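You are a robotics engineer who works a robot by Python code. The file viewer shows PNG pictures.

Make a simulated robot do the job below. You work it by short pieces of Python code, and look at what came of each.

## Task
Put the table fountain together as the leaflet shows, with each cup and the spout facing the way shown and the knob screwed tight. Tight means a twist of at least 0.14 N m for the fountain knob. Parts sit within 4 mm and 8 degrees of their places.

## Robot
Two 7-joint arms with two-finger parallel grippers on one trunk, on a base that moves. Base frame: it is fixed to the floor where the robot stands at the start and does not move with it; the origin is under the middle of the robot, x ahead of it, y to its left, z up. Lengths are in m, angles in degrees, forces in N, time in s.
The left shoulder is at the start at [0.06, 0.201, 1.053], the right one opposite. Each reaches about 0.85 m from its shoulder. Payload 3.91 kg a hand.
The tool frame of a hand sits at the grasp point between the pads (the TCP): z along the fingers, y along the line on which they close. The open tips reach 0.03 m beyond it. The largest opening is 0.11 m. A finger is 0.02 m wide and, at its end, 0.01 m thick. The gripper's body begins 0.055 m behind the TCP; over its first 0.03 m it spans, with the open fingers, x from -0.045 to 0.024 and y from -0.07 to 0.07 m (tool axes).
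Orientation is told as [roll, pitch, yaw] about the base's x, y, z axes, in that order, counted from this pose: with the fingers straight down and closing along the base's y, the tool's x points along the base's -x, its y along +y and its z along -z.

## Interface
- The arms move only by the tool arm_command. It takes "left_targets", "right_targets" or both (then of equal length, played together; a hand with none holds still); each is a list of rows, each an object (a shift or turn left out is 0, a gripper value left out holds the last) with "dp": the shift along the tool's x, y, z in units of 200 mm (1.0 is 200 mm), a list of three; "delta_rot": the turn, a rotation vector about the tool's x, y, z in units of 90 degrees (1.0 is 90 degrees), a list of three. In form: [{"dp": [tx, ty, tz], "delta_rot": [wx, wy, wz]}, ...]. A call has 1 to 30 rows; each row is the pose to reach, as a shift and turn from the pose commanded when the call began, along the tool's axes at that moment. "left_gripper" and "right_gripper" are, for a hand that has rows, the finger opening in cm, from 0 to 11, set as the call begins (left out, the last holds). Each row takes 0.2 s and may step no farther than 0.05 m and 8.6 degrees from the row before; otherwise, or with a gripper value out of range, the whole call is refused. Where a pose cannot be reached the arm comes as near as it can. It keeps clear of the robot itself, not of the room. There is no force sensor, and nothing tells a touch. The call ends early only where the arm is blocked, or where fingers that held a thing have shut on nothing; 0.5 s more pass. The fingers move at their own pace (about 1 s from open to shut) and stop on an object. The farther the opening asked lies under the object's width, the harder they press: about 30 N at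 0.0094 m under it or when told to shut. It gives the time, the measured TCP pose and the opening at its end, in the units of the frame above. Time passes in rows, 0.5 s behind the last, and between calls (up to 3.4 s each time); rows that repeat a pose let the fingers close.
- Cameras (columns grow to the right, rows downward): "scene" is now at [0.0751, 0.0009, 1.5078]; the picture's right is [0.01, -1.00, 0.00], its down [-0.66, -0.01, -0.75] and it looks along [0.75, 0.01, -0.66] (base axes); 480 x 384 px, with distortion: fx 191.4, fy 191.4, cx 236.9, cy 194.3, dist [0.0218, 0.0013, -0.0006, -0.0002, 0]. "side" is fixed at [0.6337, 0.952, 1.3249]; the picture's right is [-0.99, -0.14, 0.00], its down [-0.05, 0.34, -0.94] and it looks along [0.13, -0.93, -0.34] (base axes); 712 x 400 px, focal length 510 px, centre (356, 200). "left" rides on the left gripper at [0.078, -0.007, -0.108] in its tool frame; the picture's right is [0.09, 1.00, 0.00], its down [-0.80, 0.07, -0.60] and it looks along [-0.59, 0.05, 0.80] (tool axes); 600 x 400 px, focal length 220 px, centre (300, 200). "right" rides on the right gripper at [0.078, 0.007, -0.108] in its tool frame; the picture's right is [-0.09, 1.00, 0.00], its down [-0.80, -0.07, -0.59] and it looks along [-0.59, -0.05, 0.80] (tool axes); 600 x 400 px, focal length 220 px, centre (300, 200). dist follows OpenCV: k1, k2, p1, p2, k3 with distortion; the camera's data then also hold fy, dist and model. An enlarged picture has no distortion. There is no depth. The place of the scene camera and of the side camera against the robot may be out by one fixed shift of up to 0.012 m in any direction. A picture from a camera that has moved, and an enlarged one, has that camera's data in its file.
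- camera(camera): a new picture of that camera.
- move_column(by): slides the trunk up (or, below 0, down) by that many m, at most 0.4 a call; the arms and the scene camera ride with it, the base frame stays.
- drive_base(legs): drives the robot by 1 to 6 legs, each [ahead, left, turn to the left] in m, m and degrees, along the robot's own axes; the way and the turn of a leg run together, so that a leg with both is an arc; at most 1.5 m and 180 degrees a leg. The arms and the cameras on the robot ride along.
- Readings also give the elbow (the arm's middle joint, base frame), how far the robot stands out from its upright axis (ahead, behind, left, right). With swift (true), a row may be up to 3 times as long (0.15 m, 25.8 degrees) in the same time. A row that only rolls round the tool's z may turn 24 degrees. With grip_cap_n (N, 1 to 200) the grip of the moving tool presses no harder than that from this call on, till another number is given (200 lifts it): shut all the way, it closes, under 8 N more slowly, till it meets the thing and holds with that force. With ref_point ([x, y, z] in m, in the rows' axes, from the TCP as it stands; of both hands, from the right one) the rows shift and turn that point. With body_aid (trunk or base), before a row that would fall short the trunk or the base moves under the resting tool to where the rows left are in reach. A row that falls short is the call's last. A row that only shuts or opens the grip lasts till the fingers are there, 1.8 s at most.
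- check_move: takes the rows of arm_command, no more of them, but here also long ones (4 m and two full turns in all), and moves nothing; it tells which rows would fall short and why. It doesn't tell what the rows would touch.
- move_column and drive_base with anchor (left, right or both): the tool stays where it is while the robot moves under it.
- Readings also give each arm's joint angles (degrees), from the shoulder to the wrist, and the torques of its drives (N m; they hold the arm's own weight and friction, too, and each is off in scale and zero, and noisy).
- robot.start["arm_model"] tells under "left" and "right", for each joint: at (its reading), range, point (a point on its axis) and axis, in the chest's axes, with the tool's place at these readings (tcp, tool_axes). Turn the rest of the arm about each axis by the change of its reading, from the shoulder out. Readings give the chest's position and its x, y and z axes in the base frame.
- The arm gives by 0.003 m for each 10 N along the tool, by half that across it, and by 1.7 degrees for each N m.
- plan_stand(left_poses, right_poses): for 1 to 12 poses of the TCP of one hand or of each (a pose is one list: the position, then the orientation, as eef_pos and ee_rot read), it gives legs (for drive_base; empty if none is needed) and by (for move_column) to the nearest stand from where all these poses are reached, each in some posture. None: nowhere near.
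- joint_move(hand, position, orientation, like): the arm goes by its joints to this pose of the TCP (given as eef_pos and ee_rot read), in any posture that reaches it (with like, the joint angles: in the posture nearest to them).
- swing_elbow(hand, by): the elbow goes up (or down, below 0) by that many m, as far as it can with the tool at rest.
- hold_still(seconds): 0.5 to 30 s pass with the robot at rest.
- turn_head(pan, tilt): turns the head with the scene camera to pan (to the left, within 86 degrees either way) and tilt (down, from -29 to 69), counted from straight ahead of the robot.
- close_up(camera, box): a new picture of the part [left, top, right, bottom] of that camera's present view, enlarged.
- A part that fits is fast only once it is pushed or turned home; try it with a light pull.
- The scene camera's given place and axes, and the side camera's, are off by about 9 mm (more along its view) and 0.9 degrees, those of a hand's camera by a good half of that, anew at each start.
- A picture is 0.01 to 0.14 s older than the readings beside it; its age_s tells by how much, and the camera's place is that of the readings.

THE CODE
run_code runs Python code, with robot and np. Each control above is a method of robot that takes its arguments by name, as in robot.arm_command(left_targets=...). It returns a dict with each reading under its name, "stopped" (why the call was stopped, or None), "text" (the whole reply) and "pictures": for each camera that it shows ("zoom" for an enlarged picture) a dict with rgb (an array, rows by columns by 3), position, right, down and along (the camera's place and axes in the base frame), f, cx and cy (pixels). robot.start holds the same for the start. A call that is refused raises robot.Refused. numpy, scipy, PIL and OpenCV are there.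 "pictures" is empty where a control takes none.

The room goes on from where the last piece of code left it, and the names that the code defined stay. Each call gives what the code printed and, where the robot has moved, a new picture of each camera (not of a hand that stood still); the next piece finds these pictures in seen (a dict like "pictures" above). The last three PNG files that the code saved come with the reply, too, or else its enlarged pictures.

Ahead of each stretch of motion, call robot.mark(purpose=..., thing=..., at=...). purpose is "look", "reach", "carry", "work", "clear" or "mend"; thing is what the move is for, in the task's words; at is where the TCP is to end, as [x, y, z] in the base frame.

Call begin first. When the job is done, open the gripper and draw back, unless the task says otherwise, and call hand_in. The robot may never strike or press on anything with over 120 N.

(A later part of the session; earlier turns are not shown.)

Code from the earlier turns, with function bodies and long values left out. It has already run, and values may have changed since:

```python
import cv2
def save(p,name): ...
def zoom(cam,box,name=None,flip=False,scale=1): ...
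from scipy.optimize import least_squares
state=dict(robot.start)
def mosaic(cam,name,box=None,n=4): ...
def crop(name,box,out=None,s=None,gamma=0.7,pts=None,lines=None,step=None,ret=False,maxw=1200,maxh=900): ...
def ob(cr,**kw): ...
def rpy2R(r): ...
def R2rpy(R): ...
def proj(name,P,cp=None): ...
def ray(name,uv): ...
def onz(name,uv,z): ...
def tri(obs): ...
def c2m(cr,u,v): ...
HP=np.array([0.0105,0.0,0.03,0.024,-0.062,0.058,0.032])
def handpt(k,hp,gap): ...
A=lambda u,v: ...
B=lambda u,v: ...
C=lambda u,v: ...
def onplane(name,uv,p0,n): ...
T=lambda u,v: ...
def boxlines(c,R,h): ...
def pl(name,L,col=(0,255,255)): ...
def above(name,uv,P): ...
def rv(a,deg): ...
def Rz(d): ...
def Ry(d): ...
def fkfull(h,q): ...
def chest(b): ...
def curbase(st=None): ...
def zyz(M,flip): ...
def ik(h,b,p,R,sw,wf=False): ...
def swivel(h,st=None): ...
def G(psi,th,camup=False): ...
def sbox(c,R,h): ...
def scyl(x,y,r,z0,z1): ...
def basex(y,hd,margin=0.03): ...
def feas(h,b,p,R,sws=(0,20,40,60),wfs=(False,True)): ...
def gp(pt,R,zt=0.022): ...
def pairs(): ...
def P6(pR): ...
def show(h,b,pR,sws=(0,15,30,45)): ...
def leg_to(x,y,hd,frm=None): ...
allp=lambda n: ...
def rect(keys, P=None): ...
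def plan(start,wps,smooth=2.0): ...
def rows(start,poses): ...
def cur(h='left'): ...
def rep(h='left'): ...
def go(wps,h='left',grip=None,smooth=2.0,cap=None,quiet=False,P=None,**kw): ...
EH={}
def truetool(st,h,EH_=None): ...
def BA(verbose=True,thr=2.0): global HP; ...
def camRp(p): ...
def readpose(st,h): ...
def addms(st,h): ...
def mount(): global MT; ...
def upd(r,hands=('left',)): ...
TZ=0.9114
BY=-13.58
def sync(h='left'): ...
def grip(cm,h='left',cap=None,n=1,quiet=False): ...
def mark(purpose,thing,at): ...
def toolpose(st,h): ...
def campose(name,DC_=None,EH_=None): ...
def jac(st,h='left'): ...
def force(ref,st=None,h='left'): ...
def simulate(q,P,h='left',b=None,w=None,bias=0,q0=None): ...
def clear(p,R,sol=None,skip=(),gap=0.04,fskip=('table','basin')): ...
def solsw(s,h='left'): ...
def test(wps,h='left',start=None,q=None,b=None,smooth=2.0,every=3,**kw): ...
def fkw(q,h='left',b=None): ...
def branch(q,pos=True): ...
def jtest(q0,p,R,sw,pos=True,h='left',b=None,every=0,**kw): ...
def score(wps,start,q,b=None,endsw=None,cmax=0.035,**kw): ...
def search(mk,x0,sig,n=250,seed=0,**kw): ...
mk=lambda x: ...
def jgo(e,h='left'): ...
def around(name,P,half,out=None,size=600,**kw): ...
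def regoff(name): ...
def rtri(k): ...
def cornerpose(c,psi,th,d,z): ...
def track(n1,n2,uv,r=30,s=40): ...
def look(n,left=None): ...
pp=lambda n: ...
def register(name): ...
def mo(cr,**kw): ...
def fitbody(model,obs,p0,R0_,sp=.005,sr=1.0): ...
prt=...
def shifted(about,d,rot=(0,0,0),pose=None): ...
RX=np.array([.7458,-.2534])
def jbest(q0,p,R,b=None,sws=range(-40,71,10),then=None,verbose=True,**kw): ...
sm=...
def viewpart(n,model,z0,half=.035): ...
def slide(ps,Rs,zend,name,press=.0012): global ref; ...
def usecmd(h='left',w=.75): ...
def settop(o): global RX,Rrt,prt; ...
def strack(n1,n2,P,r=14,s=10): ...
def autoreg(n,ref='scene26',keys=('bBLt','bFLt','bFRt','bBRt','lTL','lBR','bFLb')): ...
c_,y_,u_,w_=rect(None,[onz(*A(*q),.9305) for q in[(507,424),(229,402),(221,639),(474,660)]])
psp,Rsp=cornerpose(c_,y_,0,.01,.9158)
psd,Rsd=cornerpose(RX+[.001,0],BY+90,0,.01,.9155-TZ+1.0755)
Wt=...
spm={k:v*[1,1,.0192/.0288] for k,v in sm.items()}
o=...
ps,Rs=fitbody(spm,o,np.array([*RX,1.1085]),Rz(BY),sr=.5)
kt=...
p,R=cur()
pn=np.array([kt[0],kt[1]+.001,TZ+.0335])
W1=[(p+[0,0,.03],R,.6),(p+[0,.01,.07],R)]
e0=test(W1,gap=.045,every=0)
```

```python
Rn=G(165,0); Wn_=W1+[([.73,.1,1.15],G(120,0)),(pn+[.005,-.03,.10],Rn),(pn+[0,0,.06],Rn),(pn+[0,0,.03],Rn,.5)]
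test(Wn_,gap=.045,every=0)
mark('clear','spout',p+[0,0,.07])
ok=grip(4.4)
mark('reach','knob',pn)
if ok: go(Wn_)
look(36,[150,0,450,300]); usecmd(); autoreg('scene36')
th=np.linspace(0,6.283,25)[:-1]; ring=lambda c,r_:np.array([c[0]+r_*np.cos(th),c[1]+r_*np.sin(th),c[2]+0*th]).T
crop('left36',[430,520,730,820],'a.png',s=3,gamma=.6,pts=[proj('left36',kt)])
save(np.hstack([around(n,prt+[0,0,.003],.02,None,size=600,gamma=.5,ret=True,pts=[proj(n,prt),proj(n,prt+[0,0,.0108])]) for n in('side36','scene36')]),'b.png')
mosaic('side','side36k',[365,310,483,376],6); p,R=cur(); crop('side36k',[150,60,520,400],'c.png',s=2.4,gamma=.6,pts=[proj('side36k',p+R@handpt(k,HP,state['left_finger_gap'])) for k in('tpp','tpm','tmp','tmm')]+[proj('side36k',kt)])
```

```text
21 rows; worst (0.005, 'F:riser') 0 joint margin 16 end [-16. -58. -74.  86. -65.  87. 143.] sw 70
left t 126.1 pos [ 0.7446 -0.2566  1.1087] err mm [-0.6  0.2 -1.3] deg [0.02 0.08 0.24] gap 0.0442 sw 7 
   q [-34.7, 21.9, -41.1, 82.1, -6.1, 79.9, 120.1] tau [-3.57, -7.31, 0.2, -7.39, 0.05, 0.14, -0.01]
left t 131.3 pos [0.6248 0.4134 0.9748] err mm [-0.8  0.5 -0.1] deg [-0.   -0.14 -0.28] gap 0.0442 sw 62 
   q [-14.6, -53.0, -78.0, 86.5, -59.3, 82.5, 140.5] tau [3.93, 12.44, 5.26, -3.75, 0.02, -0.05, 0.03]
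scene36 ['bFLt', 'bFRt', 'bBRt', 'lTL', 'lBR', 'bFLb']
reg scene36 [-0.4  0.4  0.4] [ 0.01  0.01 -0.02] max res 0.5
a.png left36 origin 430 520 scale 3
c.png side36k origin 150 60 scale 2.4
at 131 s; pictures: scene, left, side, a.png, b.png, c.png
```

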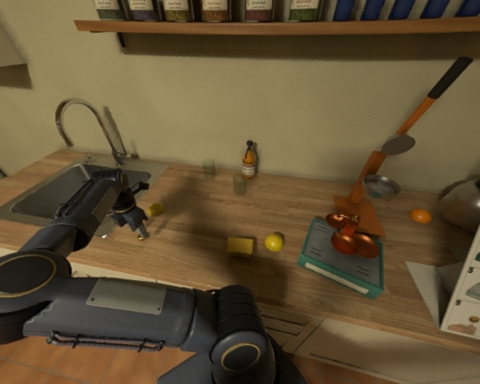

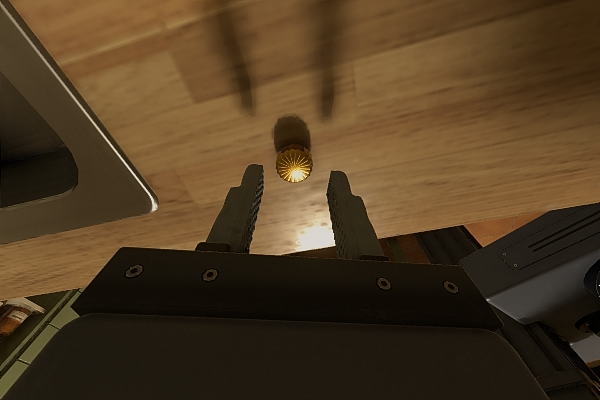

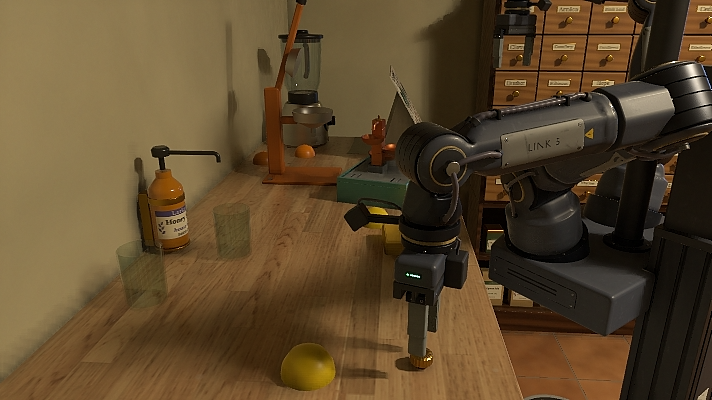

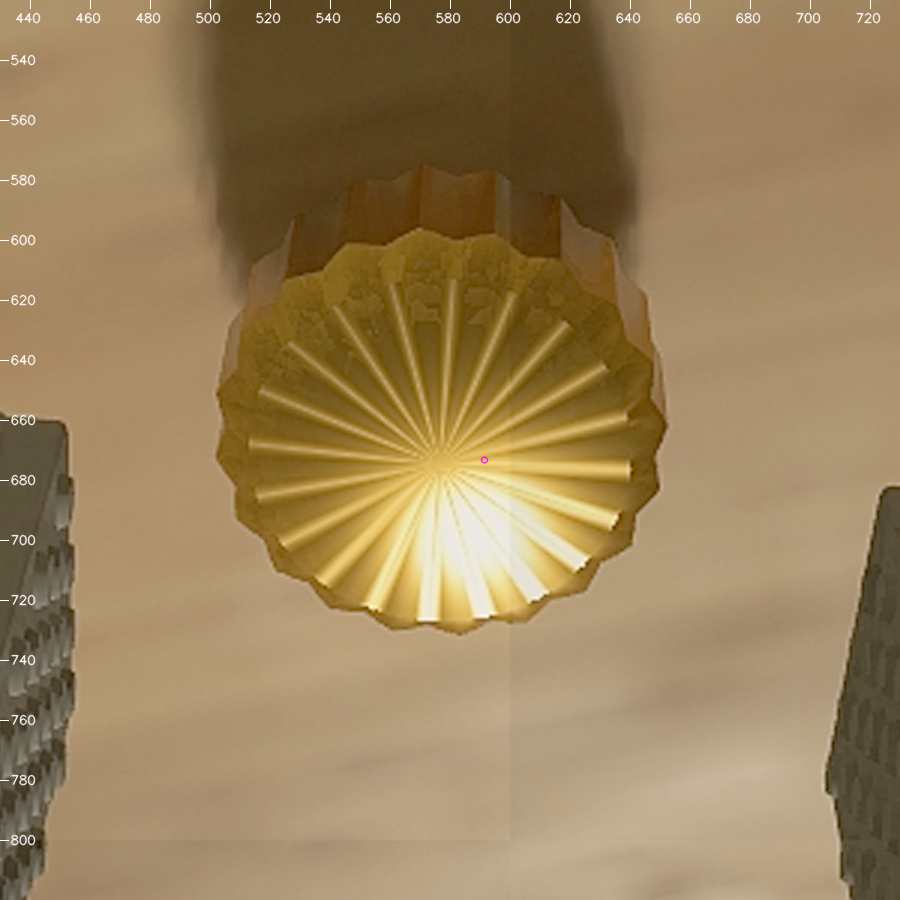

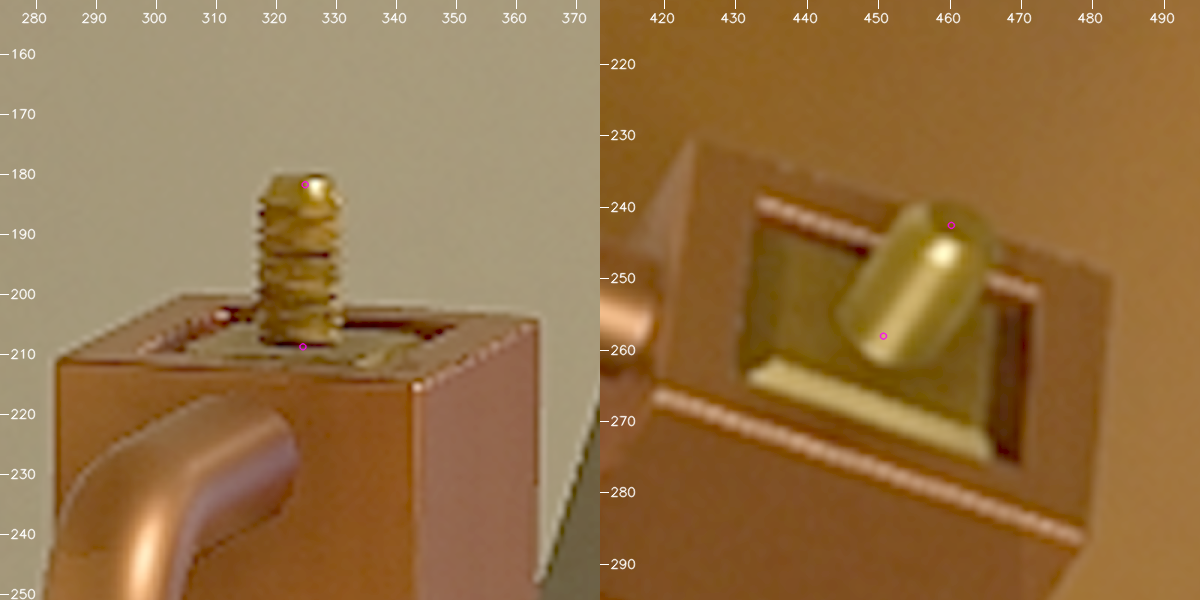

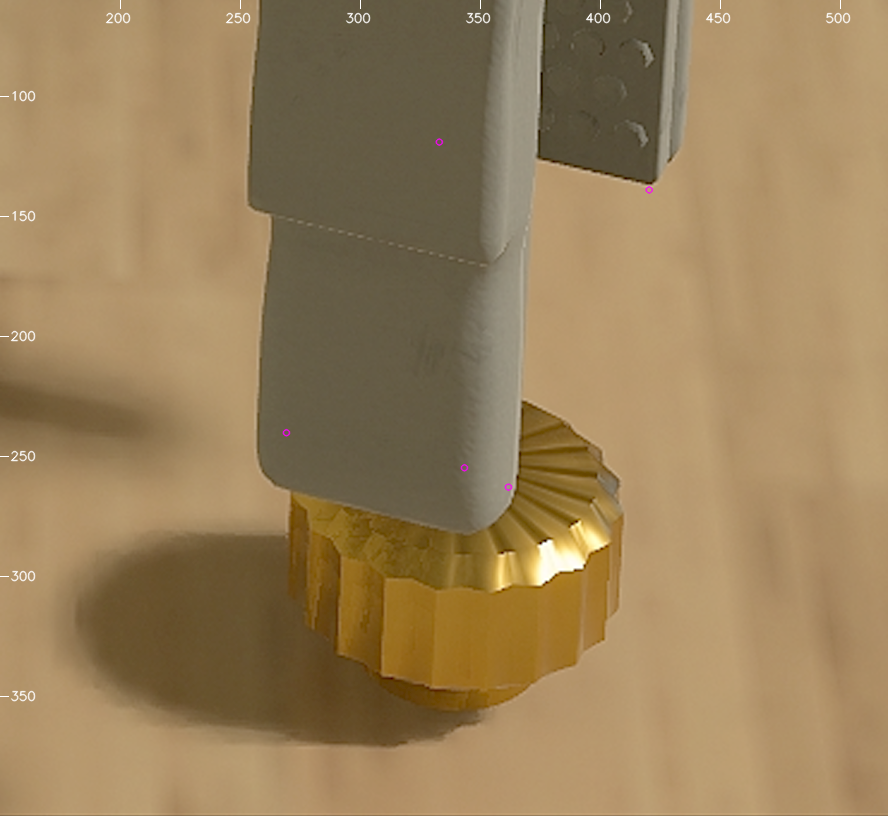

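```python
kn=tri([A(440,465),('side0k',(120+456/3.5,100+320/3.5))]); print(kn,onz(*A(440,465),.9285))
o1=proj('side36',prt+[0,0,.003]).astype(int)-50; o2=proj('scene36',prt+[0,0,.003]).astype(int)-42
stud=tri([('side36',o1+np.array([301,181])/6),('scene36',o2+np.array([959-600,219])/7.1429)]); print('stud tip',stud)
pn=np.array([kn[0],kn[1],TZ+.0335])
go([(pn,Rn,.35)],smooth=1.2); grip(0,cap=10)
mosaic('left','left37',[150,0,450,300]); crop('left37',[430,600,730,900],'a.png',s=3,gamma=.6,pts=[proj('left37',truetool(state,'left')[0]+truetool(state,'left')[1]@[0,0,z]) for z in(.0155,.0165,.0175)])
pnd=np.array([stud[0],stud[1],stud[2]+.0335])
HELD=np.array([[0,0,.025,.015]])
for hd in(110,120):
    Rnd=G(hd,0); Wo=[(pn+[0,0,.05],Rn,.7),([.77,.1,1.13],G(140,0)),(pnd+[.005,.05,.045],Rnd),(pnd+[0,0,.03],Rnd),(pnd+[0,0,.007],Rnd,.3)]
    test(Wo,gap=.029)
```

```text
[0.6266 0.4144 0.9304] [0.626  0.4147 0.9285]
stud tip [ 0.745  -0.2563  1.1059]
left t 132.5 pos [0.6256 0.4156 0.9447] err mm [-1.   1.2 -0.2] deg [ 0.03 -0.22 -0.25] gap 0.0442 sw 62 
   q [-16.3, -54.8, -81.5, 87.9, -61.3, 79.1, 141.3] tau [4.01, 12.5, 5.1, -3.51, -0.02, -0.04, 0.02]
left t 134.6 pos [0.6264 0.4151 0.9449] err mm [-0.2  0.7 -0. ] deg [-0.18 -0.05  0.09] gap 0.0276 sw 61 
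   q [-16.5, -54.6, -81.8, 87.7, -61.1, 79.2, 141.5] tau [3.81, 13.33, 5.5, -3.62, 0.0, -0.04, 0.07]
a.png left37 origin 430 600 scale 3
  0 [0.627 0.414 0.952] [-16. -54. -81.  88. -61.  80. 142.] sw 62 (0.077, 'F:lemon2')
  3 [0.649 0.365 1.016] [-13. -47. -72.  91. -54.  85. 144.] sw 60 (0.08, 'F:lemon2')
  6 [0.701 0.251 1.065] [-15. -38. -60.  97. -47.  87. 152.] sw 57 (0.132, 'table')
  9 [0.753 0.136 1.114] [-25. -25. -55.  94. -38.  90. 157.] sw 50 (0.132, 'table')
  12 [0.764 0.01  1.146] [-35. -14. -51.  92. -30.  91. 160.] sw 41 (0.132, 'table')
  15 [ 0.756 -0.121  1.169] [-40.   3. -50.  85. -18.  90. 156.] sw 24 (0.088, 'F:small')
  18 [ 0.746 -0.241  1.171] [-38.  20. -45.  74.  -6.  90. 152.] sw 7 (0.026, 'F:riser')
  21 [ 0.745 -0.256  1.146] [-38.  22. -45.  76.  -4.  86. 153.] sw 5 (0.001, 'F:riser')
22 rows; worst (0.001, 'F:riser') 21 joint margin 12 end [-38.  22. -45.  76.  -4.  86. 153.] sw 5
  0 [0.627 0.414 0.952] [-16. -54. -81.  88. -61.  80. 142.] sw 62 (0.077, 'F:lemon2')
  3 [0.649 0.365 1.016] [-13. -47. -72.  91. -54.  85. 144.] sw 60 (0.08, 'F:lemon2')
  6 [0.701 0.251 1.065] [-15. -38. -60.  97. -47.  87. 152.] sw 57 (0.132, 'table')
  9 [0.753 0.136 1.114] [-25. -25. -55.  94. -38.  90. 157.] sw 50 (0.132, 'table')
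  12 [0.764 0.01  1.146] [-34. -13. -51.  92. -30.  91. 163.] sw 41 (0.132, 'table')
  15 [ 0.756 -0.121  1.169] [-39.   3. -48.  85. -18.  90. 163.] sw 24 (0.088, 'F:small')
  18 [ 0.746 -0.241  1.171] [-38.  20. -44.  74.  -6.  90. 162.] sw 8 (0.026, 'F:riser')
  21 [ 0.745 -0.256  1.146] [-37.  22. -44.  76.  -5.  86. 163.] sw 6 (0.001, 'F:riser')
22 rows; worst (0.001, 'F:riser') 21 joint margin 8 end [-37.  22. -44.  76.  -5.  86. 163.] sw 6
at 135 s; pictures: scene, left, side, a.png
```

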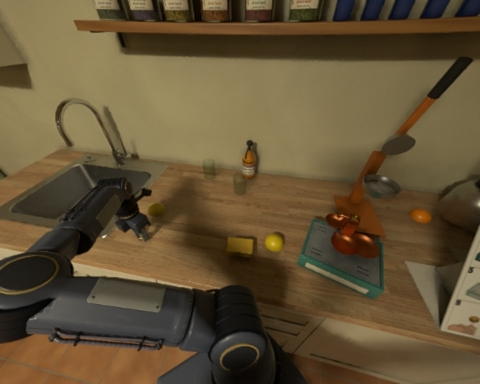

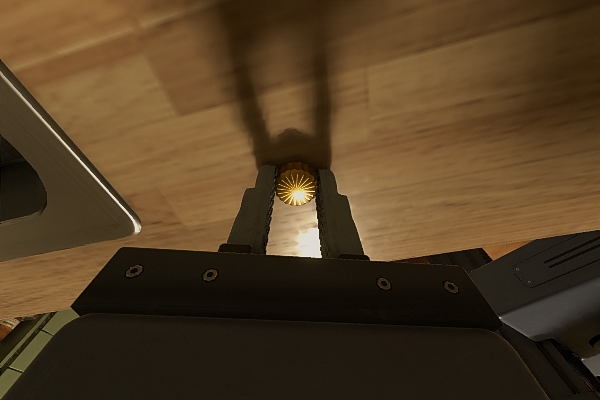

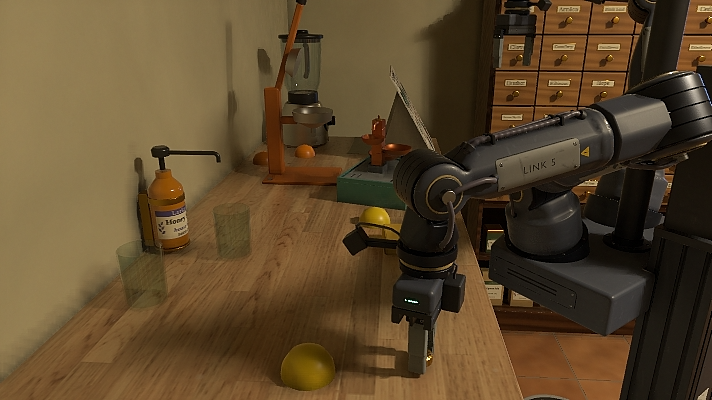

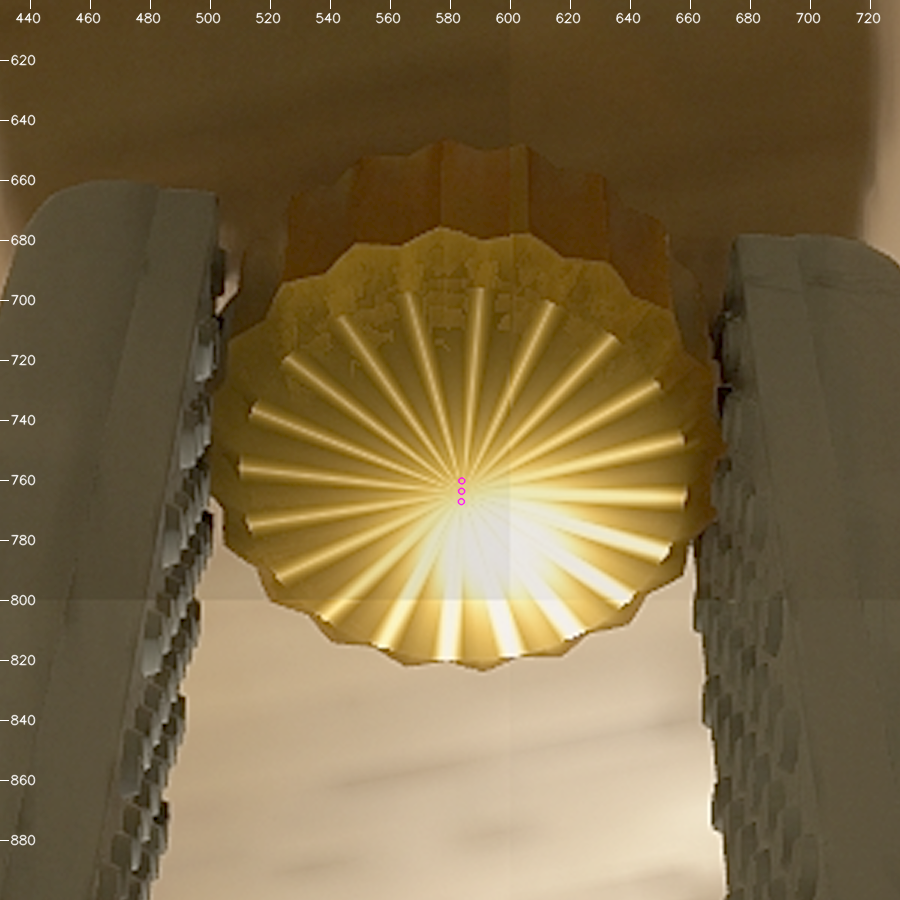

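```python
Rnd=G(108,0); Wo=[(pn+[0,0,.05],Rn,.7),([.77,.1,1.13],G(134,0)),(pnd+[.005,.05,.045],Rnd),(pnd+[0,0,.03],Rnd),(pnd+[0,0,.006],Rnd,.3)]
mark('carry','knob',pnd); go(Wo)
look(38,[150,0,450,300]); autoreg('scene38'); usecmd()
kb=cur()[0]-[0,0,.0335]
for n,o in(('side38','a.png'),('scene38','b.png'),('left38','c.png')):
    around(n,kb+[0,0,.002],.025,o,size=800,gamma=.55,pts=[proj(n,x) for x in[stud,kb,kb+[0,0,.017]]])
```

```text
left t 140.2 pos [ 0.7448 -0.2559  1.1452] err mm [-0.2  0.4 -0.3] deg [-0.03  0.04  0.06] gap 0.0276 sw 6 
   q [-38.2, 21.6, -44.9, 77.0, -4.9, 85.7, 150.8] tau [-3.93, -6.99, -0.12, -7.46, -0.03, 0.0, 0.01]
scene38 ['bFRt', 'bBRt', 'lTL', 'lBR']
reg scene38 [-0.2  0.1  0.1] [ 0.01  0.01 -0.01] max res 0.1
a.png side38 origin 262 98 scale 6.4516
b.png scene38 origin 410 175 scale 7.4074
c.png left38 origin 442 573 scale 2.8169
at 140 s; pictures: scene, left, side, a.png, b.png, c.png
```

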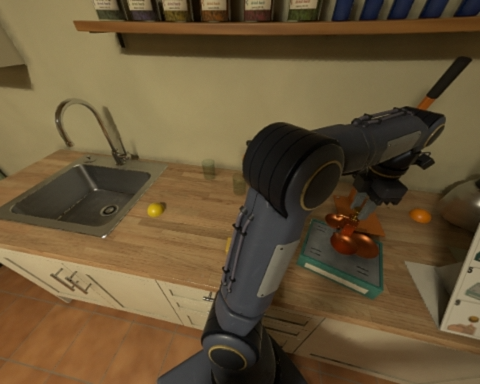

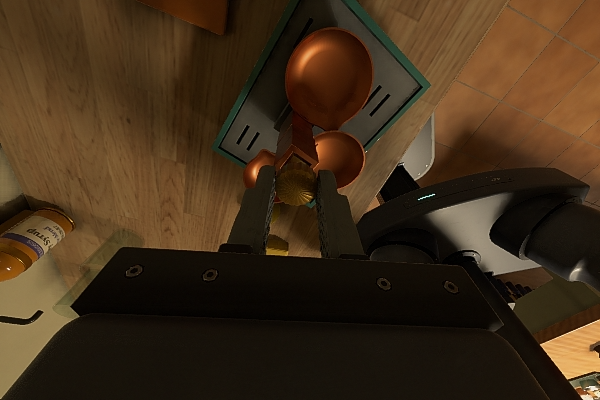

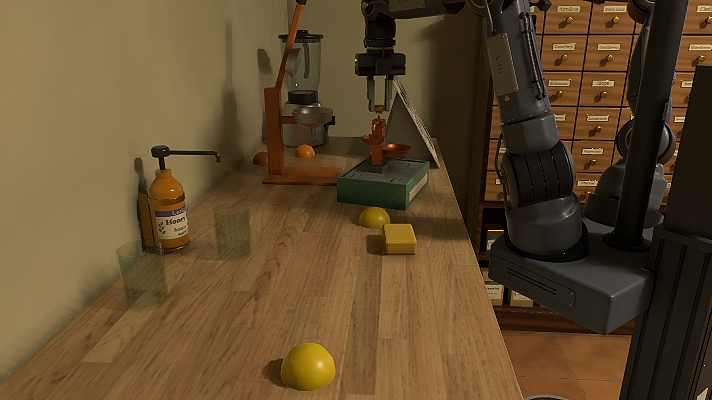

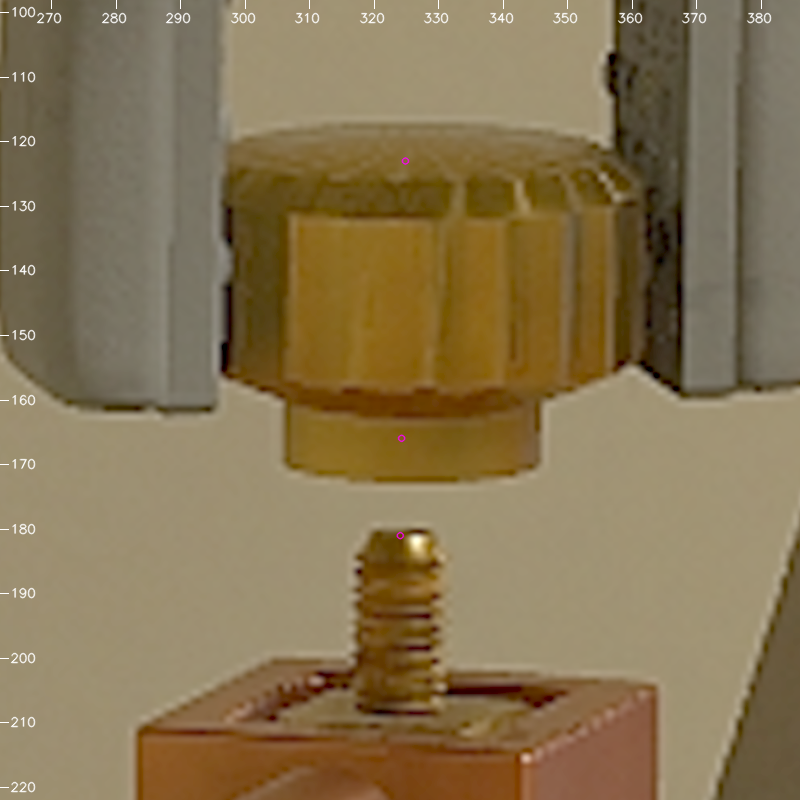

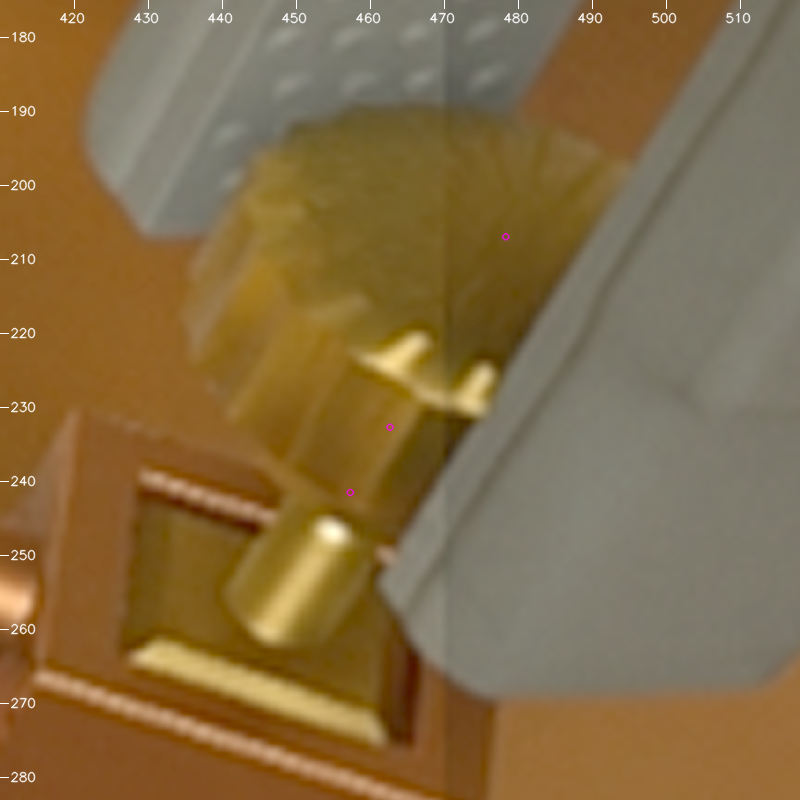

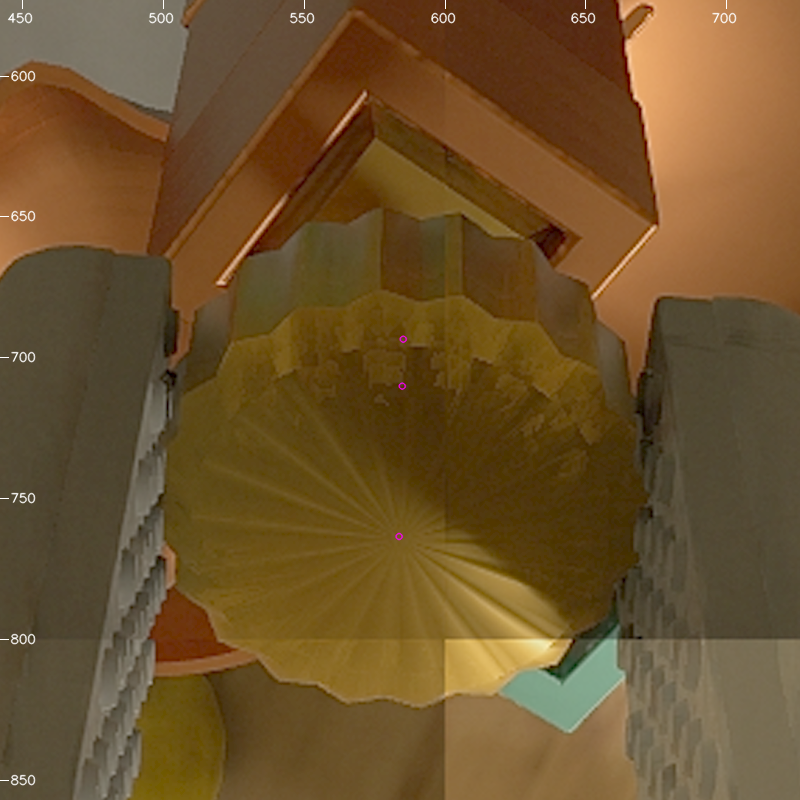

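```python
S36=lambda u,v:('scene36',o2+np.array([u-600,v])/7.1429)
o=mo('a.png',BLt=(136,733),FLt=(523,757),FRt=(659,684),BRt=(280,658))+mo('b.png',FLt=(32,676),BLt=(73,409))+[(*S36(1088,540),'FRt'),(*S36(1114,272),'BRt')]
pS,RS=fitbody(spm,o,np.array([*RX,1.076]),Rz(BY),sr=1.5); print(pS+RS@[0,0,.0192])
key=(state['clock'],'left'); tp,tR=toolpose(state,'left')
ho=mo('c.png',BRt=(352,7),FRt=(659,226))
def f(e):
    p,R=truetool(state,'left',{key:e}); r=[(proj(n,pS+RS@spm[k],campose(n,None,{key:e}))-uv)/2 for n,uv,k in ho]
    r+=[(proj('side38',p+R@[0,0,.0335])-A(413,462)[1])/np.array([.4,1.5]),(proj('side38',p+R@[0,0,.0162])-A(416,156)[1])/np.array([1,1.]),(proj('scene38',p+R@[0,0,.0162])-B(475,262)[1])/2]
    return np.concatenate(r+[e[:3]/.003,e[3:]/np.radians(.15)])
s=least_squares(f,np.zeros(6),x_scale=1e-3); EH[key]=s.x; print(s.fun.round(1))
p,R=truetool(state,'left'); kb=p+R@[0,0,.0335]; print('knob bottom - stud tip',(kb-stud)*1e3)
around('scene38',kb+[0,0,.002],.025,'a.png',size=800,gamma=.55,pts=list(proj('scene38',ring(p+R@[0,0,.0187],.0145)))+list(proj('scene38',ring(p+R@[0,0,.029],.0145))))
```

```text
fit d mm [ 0.08 -0.23  0.03] deg [-0.66  0.17 -0.37] sd [0.22 0.24 0.13] [0.5  0.51 0.41] 
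 res [ 0.3  0.1  0.9  0.7  0.4  0.3 -0.5  0.1  0.2 -0.9  0.5 -0.2 -0.2 -0.8  0.   0.2]
[ 0.7447 -0.2559  1.0952]
[ 1.   0.3  0.5 -0.2  0.6 -1.5  0.3  1.5  1.2 -1.1 -0.2  0.2 -0.1 -0.1  0.2 -0.1]
knob bottom - stud tip [-0.8773  0.8511  5.5714]
a.png scene38 origin 408 177 scale 7.4074
at 140 s; pictures: a.png
```

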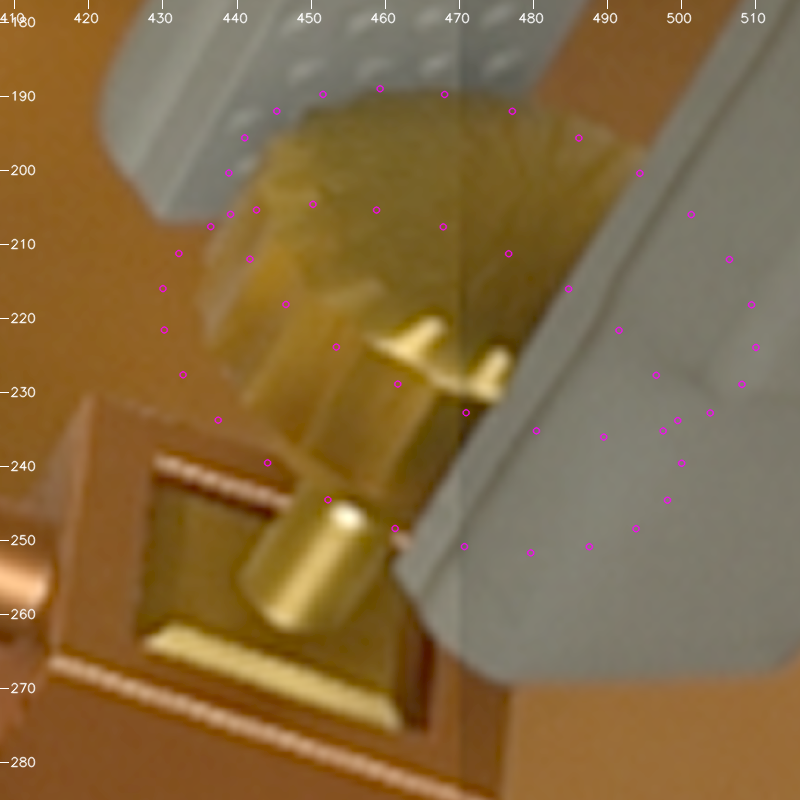

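```python
ref=dict(state); p,R=cur(); pk0=p+[.0008,-.0003,0]
go([(pk0-[0,0,.002],R,.08),(pk0-[0,0,.008],R,.06)],smooth=1); print(force(ref))
def knobpic(n):
    mosaic('side','sk%s'%n,[325,85,440,150],6); return crop('sk%s'%n,[265,110,385,240],s=5,gamma=.55,ret=True)
K0=crop('side38',[265,110,385,240],s=5,gamma=.55,ret=True); K1=knobpic(1); save(np.hstack([K0,K1]),'a.png')
```

```text
left t 141.2 pos [ 0.7443 -0.2552  1.137 ] err mm [-1.4  1.3 -0.5] deg [ 0.08 -0.15  0.08] gap 0.0276 sw 6 
   q [-38.0, 21.7, -44.9, 78.3, -4.8, 84.2, 150.8] tau [-3.96, -6.73, 0.13, -7.21, -0.01, -0.05, 0.05]
[-0.23 -0.45 -0.81  0.03 -0.05  0.03]
at 141 s; pictures: scene, left, side, a.png
```

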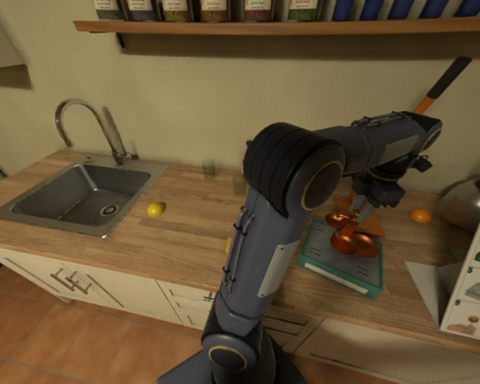

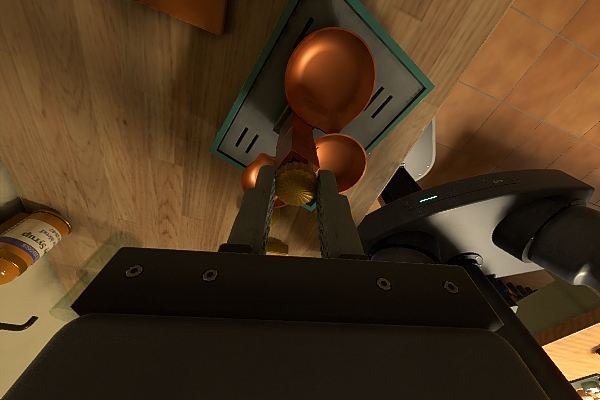

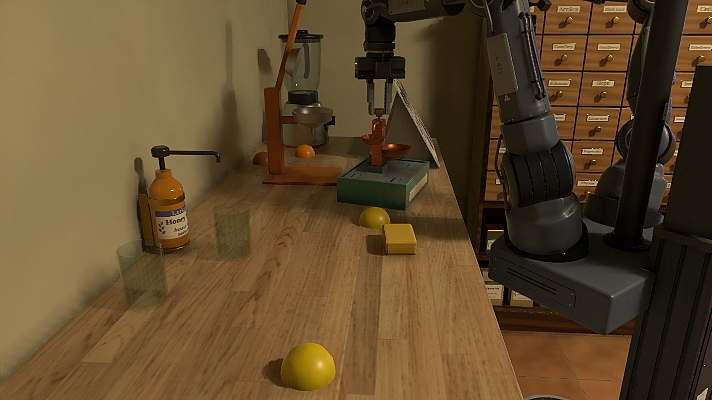

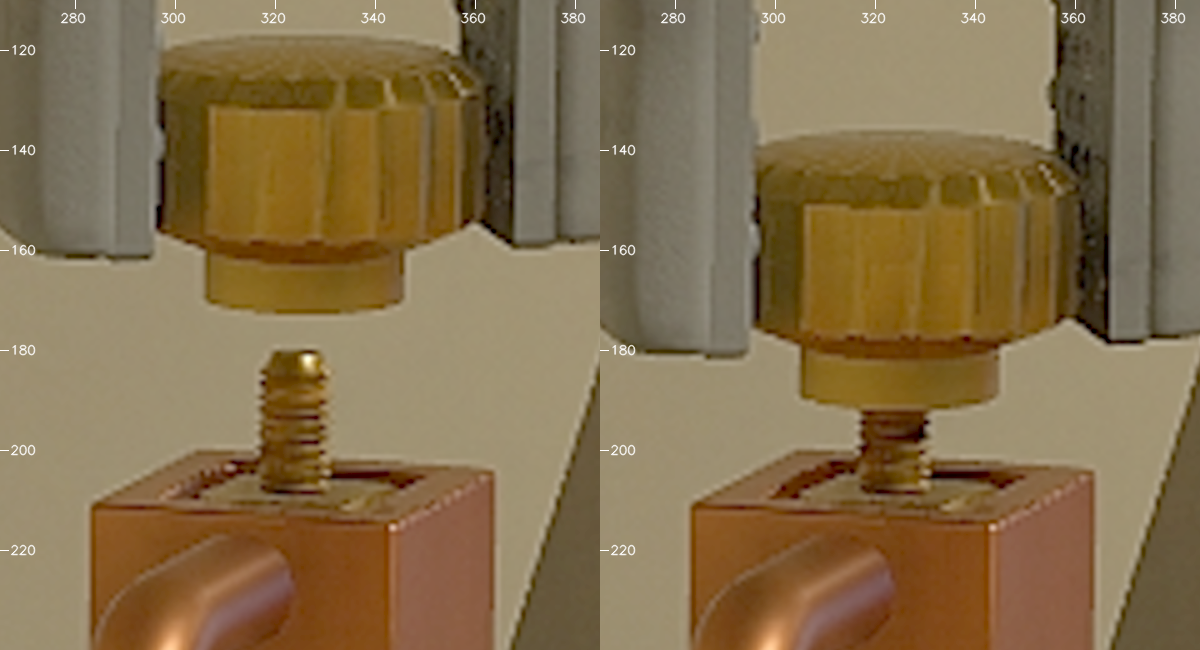

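```python
def turn(deg,dz0=0,dz=0,step=22,grip=None,cap=None,dxy=(0,0),quiet=False):
    p,R=cur(); n=max(2,int(np.ceil(abs(deg)/step))+1); w=np.ones(n); w[0]=w[-1]=.5; t=np.cumsum(w)/w.sum()
    P=[(p+np.array([*dxy,dz0])*min(1,(i+1)/2)+[0,0,dz*x],Rz(deg*x)@R) for i,x in enumerate(t)]
    return go(None,P=P,grip=grip,cap=cap,quiet=quiet)
mark('work','knob',[stud[0],stud[1],1.0949+.0335])
turn(-180,dz0=-.0014,dz=-.0005,dxy=(.0003,0)); print(force(ref))
K2=knobpic(2); save(np.hstack([K1,K2]),'a.png')
```

```text
left t 143.6 pos [ 0.7475 -0.2561  1.1344] err mm [ 1.4  0.5 -1.2] deg [-0.08  0.31  0.08] gap 0.0276 sw 20 
   q [-15.8, 17.7, -13.4, 78.3, -15.8, 85.7, -20.6] tau [-3.83, -9.68, 1.31, -7.69, -0.15, 0.06, 0.01]
[-1.9   1.49  3.8  -0.16 -0.33 -0.01]
at 144 s; pictures: scene, left, side, a.png
```

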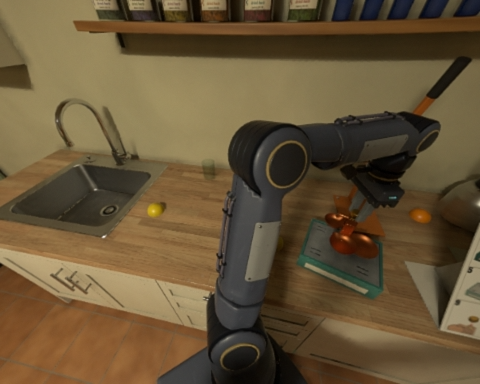

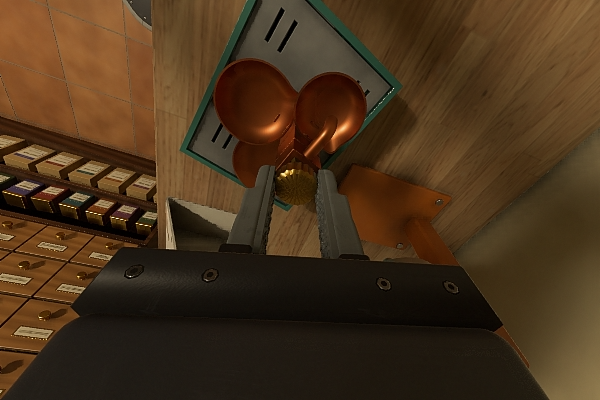

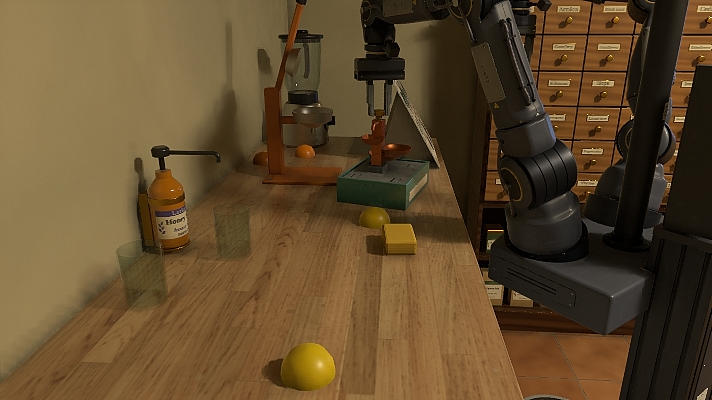

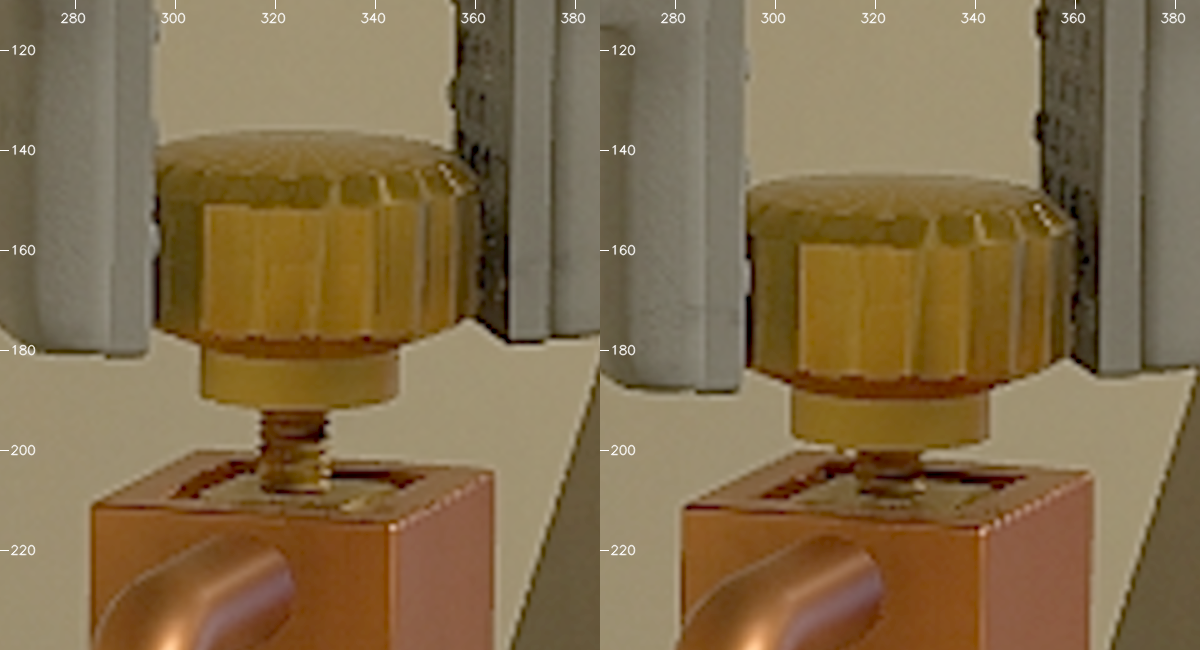

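```python
ref=dict(state)
turn(-140,dz=-.0015); print(force(ref))
K3=knobpic(3); save(np.hstack([K2,K3]),'a.png')
mosaic('left','lk3',[225,100,375,300]); crop('lk3',[130,200,430,500],'b.png',s=2.5,gamma=.55,pts=[proj('lk3',truetool(state,'left')[0]+truetool(state,'left')[1]@[0,0,.0165])])
```

```text
left t 145.5 pos [ 0.7451 -0.2556  1.1347] err mm [-1.   1.   0.7] deg [ 0.02 -0.41  0.04] gap 0.0276 sw 26 
   q [-3.0, 17.2, 4.2, 78.8, -21.4, 86.6, -156.2] tau [-4.11, -9.55, 1.75, -5.9, 0.05, -0.25, 0.01]
[-2.04 -0.33 -3.42 -0.23 -0.34 -0.01]
b.png lk3 origin 130 200 scale 2.5
at 146 s; pictures: scene, left, side, a.png, b.png
```

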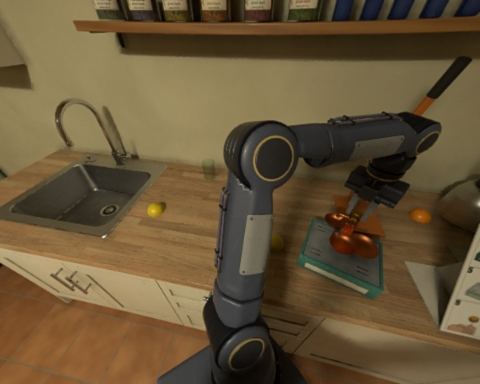

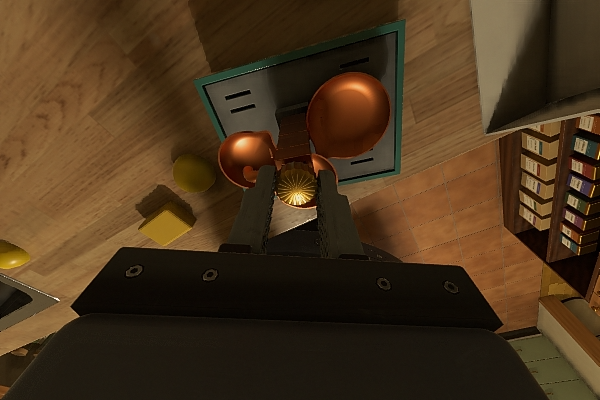

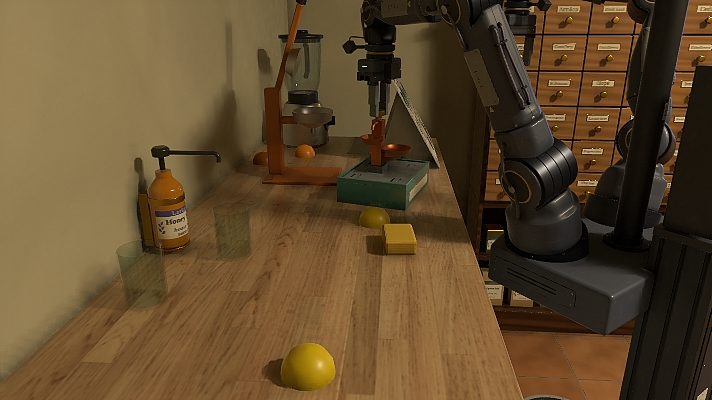

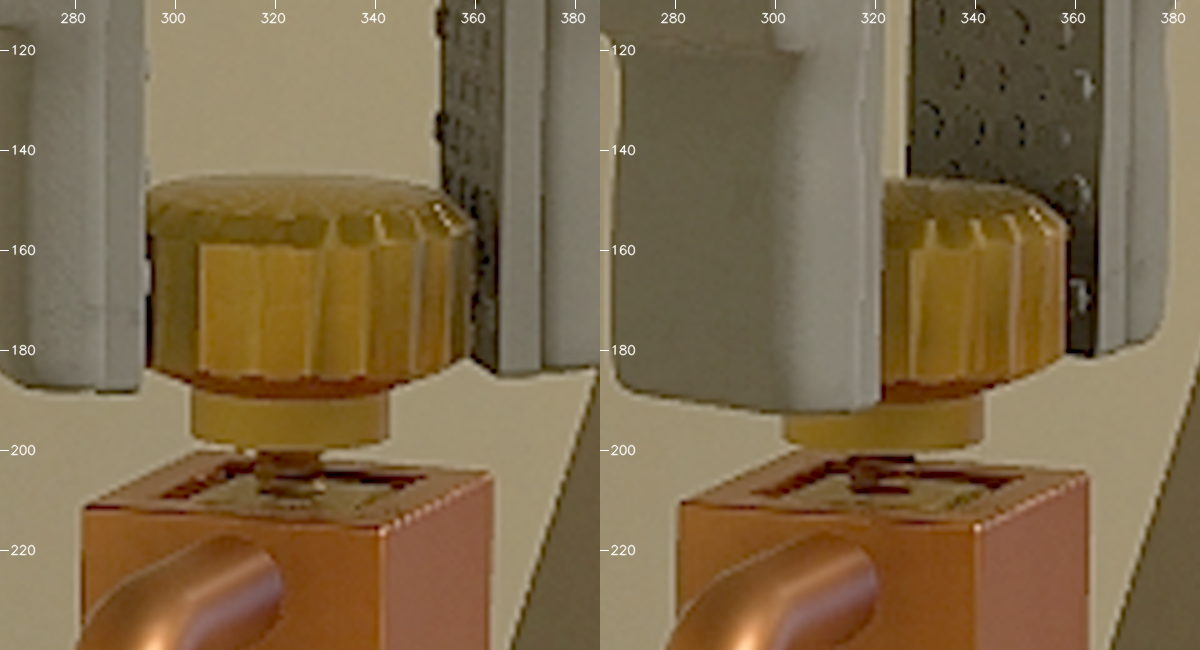

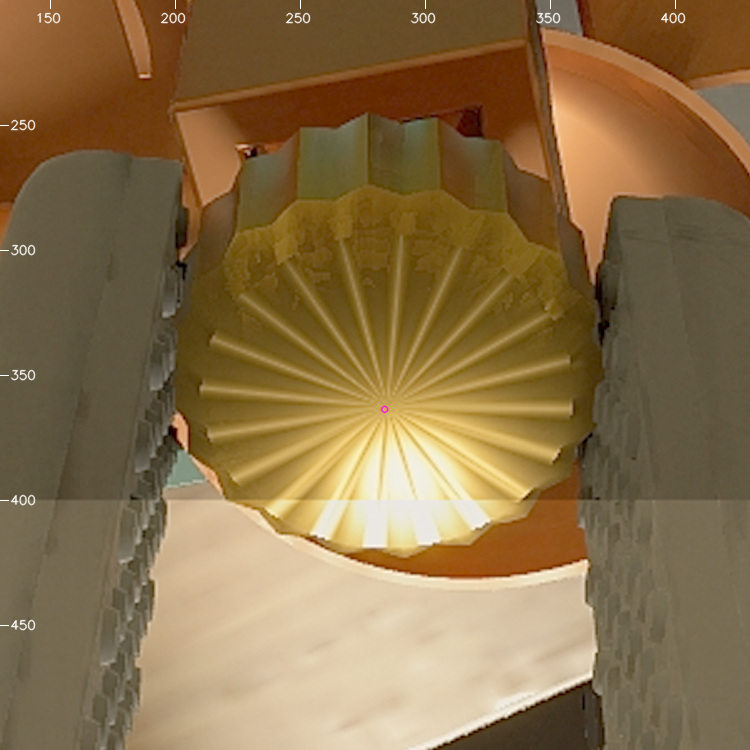

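```python
def stroke(deg,dz,g,cap=None,step=23.5,quiet=False):
    p,R=cur(); n=max(2,int(np.ceil(abs(deg)/step))+1); w=np.ones(n); w[0]=w[-1]=.5; t=np.cumsum(w)/w.sum()
    return go(None,P=[(p,R)]+[(p+[0,0,dz*x],Rz(deg*x)@R) for x in t],grip=g,cap=cap,quiet=quiet)
def handpic(n):
    mosaic('left','lk%s'%n,[225,100,375,300]); return crop('lk%s'%n,[170,210,400,440],s=400/230,gamma=.55,ret=True)
KS=[];HSs=[]
for i in range(3):
    if not stroke(320,.0005 if i==0 else 0,3.9,quiet=True): break
    print('back: j7',state['left_joint angles'][6],state['left_joint torques'][6])
    if not stroke(-320,-.0007,0,cap=10): break
    KS.append(cv2.resize(knobpic(4+i),(400,433))); HSs.append(handpic(4+i)[:400,:400])
    if abs(state['left_joint torques'][6]-.04)>.12: break
save(np.hstack(KS),'a.png'); save(np.hstack(HSs),'b.png')
```

```text
back: j7 150.8 -0.02
left t 154.3 pos [ 0.7452 -0.2556  1.1339] err mm [-0.8  1.   0. ] deg [ 0.03  0.02 -0.26] gap 0.0275 sw 27 
   q [-2.6, 17.4, 4.5, 78.8, -21.3, 86.6, -156.5] tau [-4.24, -10.29, 1.94, -7.25, -0.17, 0.16, -0.02]
back: j7 150.6 0.04
left t 163.4 pos [ 0.7455 -0.2559  1.1332] err mm [-0.6  0.7  0.1] deg [ 0.45 -0.12 -0.19] gap 0.0277 sw 26 
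   q [-2.7, 17.6, 4.7, 78.6, -21.6, 86.9, -156.2] tau [-3.78, -10.72, 2.37, -7.04, 0.15, -0.28, -0.01]
back: j7 151.1 0.01
left t 172.4 pos [ 0.7456 -0.2558  1.1328] err mm [-0.5  0.7  0.3] deg [ 0.11 -0.02 -0.09] gap 0.0271 sw 26 
   q [-2.6, 17.4, 4.6, 78.9, -21.3, 86.5, -156.3] tau [-3.82, -9.75, 2.44, -7.27, 0.13, -0.03, 0.01]
at 172 s; pictures: scene, side, a.png, b.png
```

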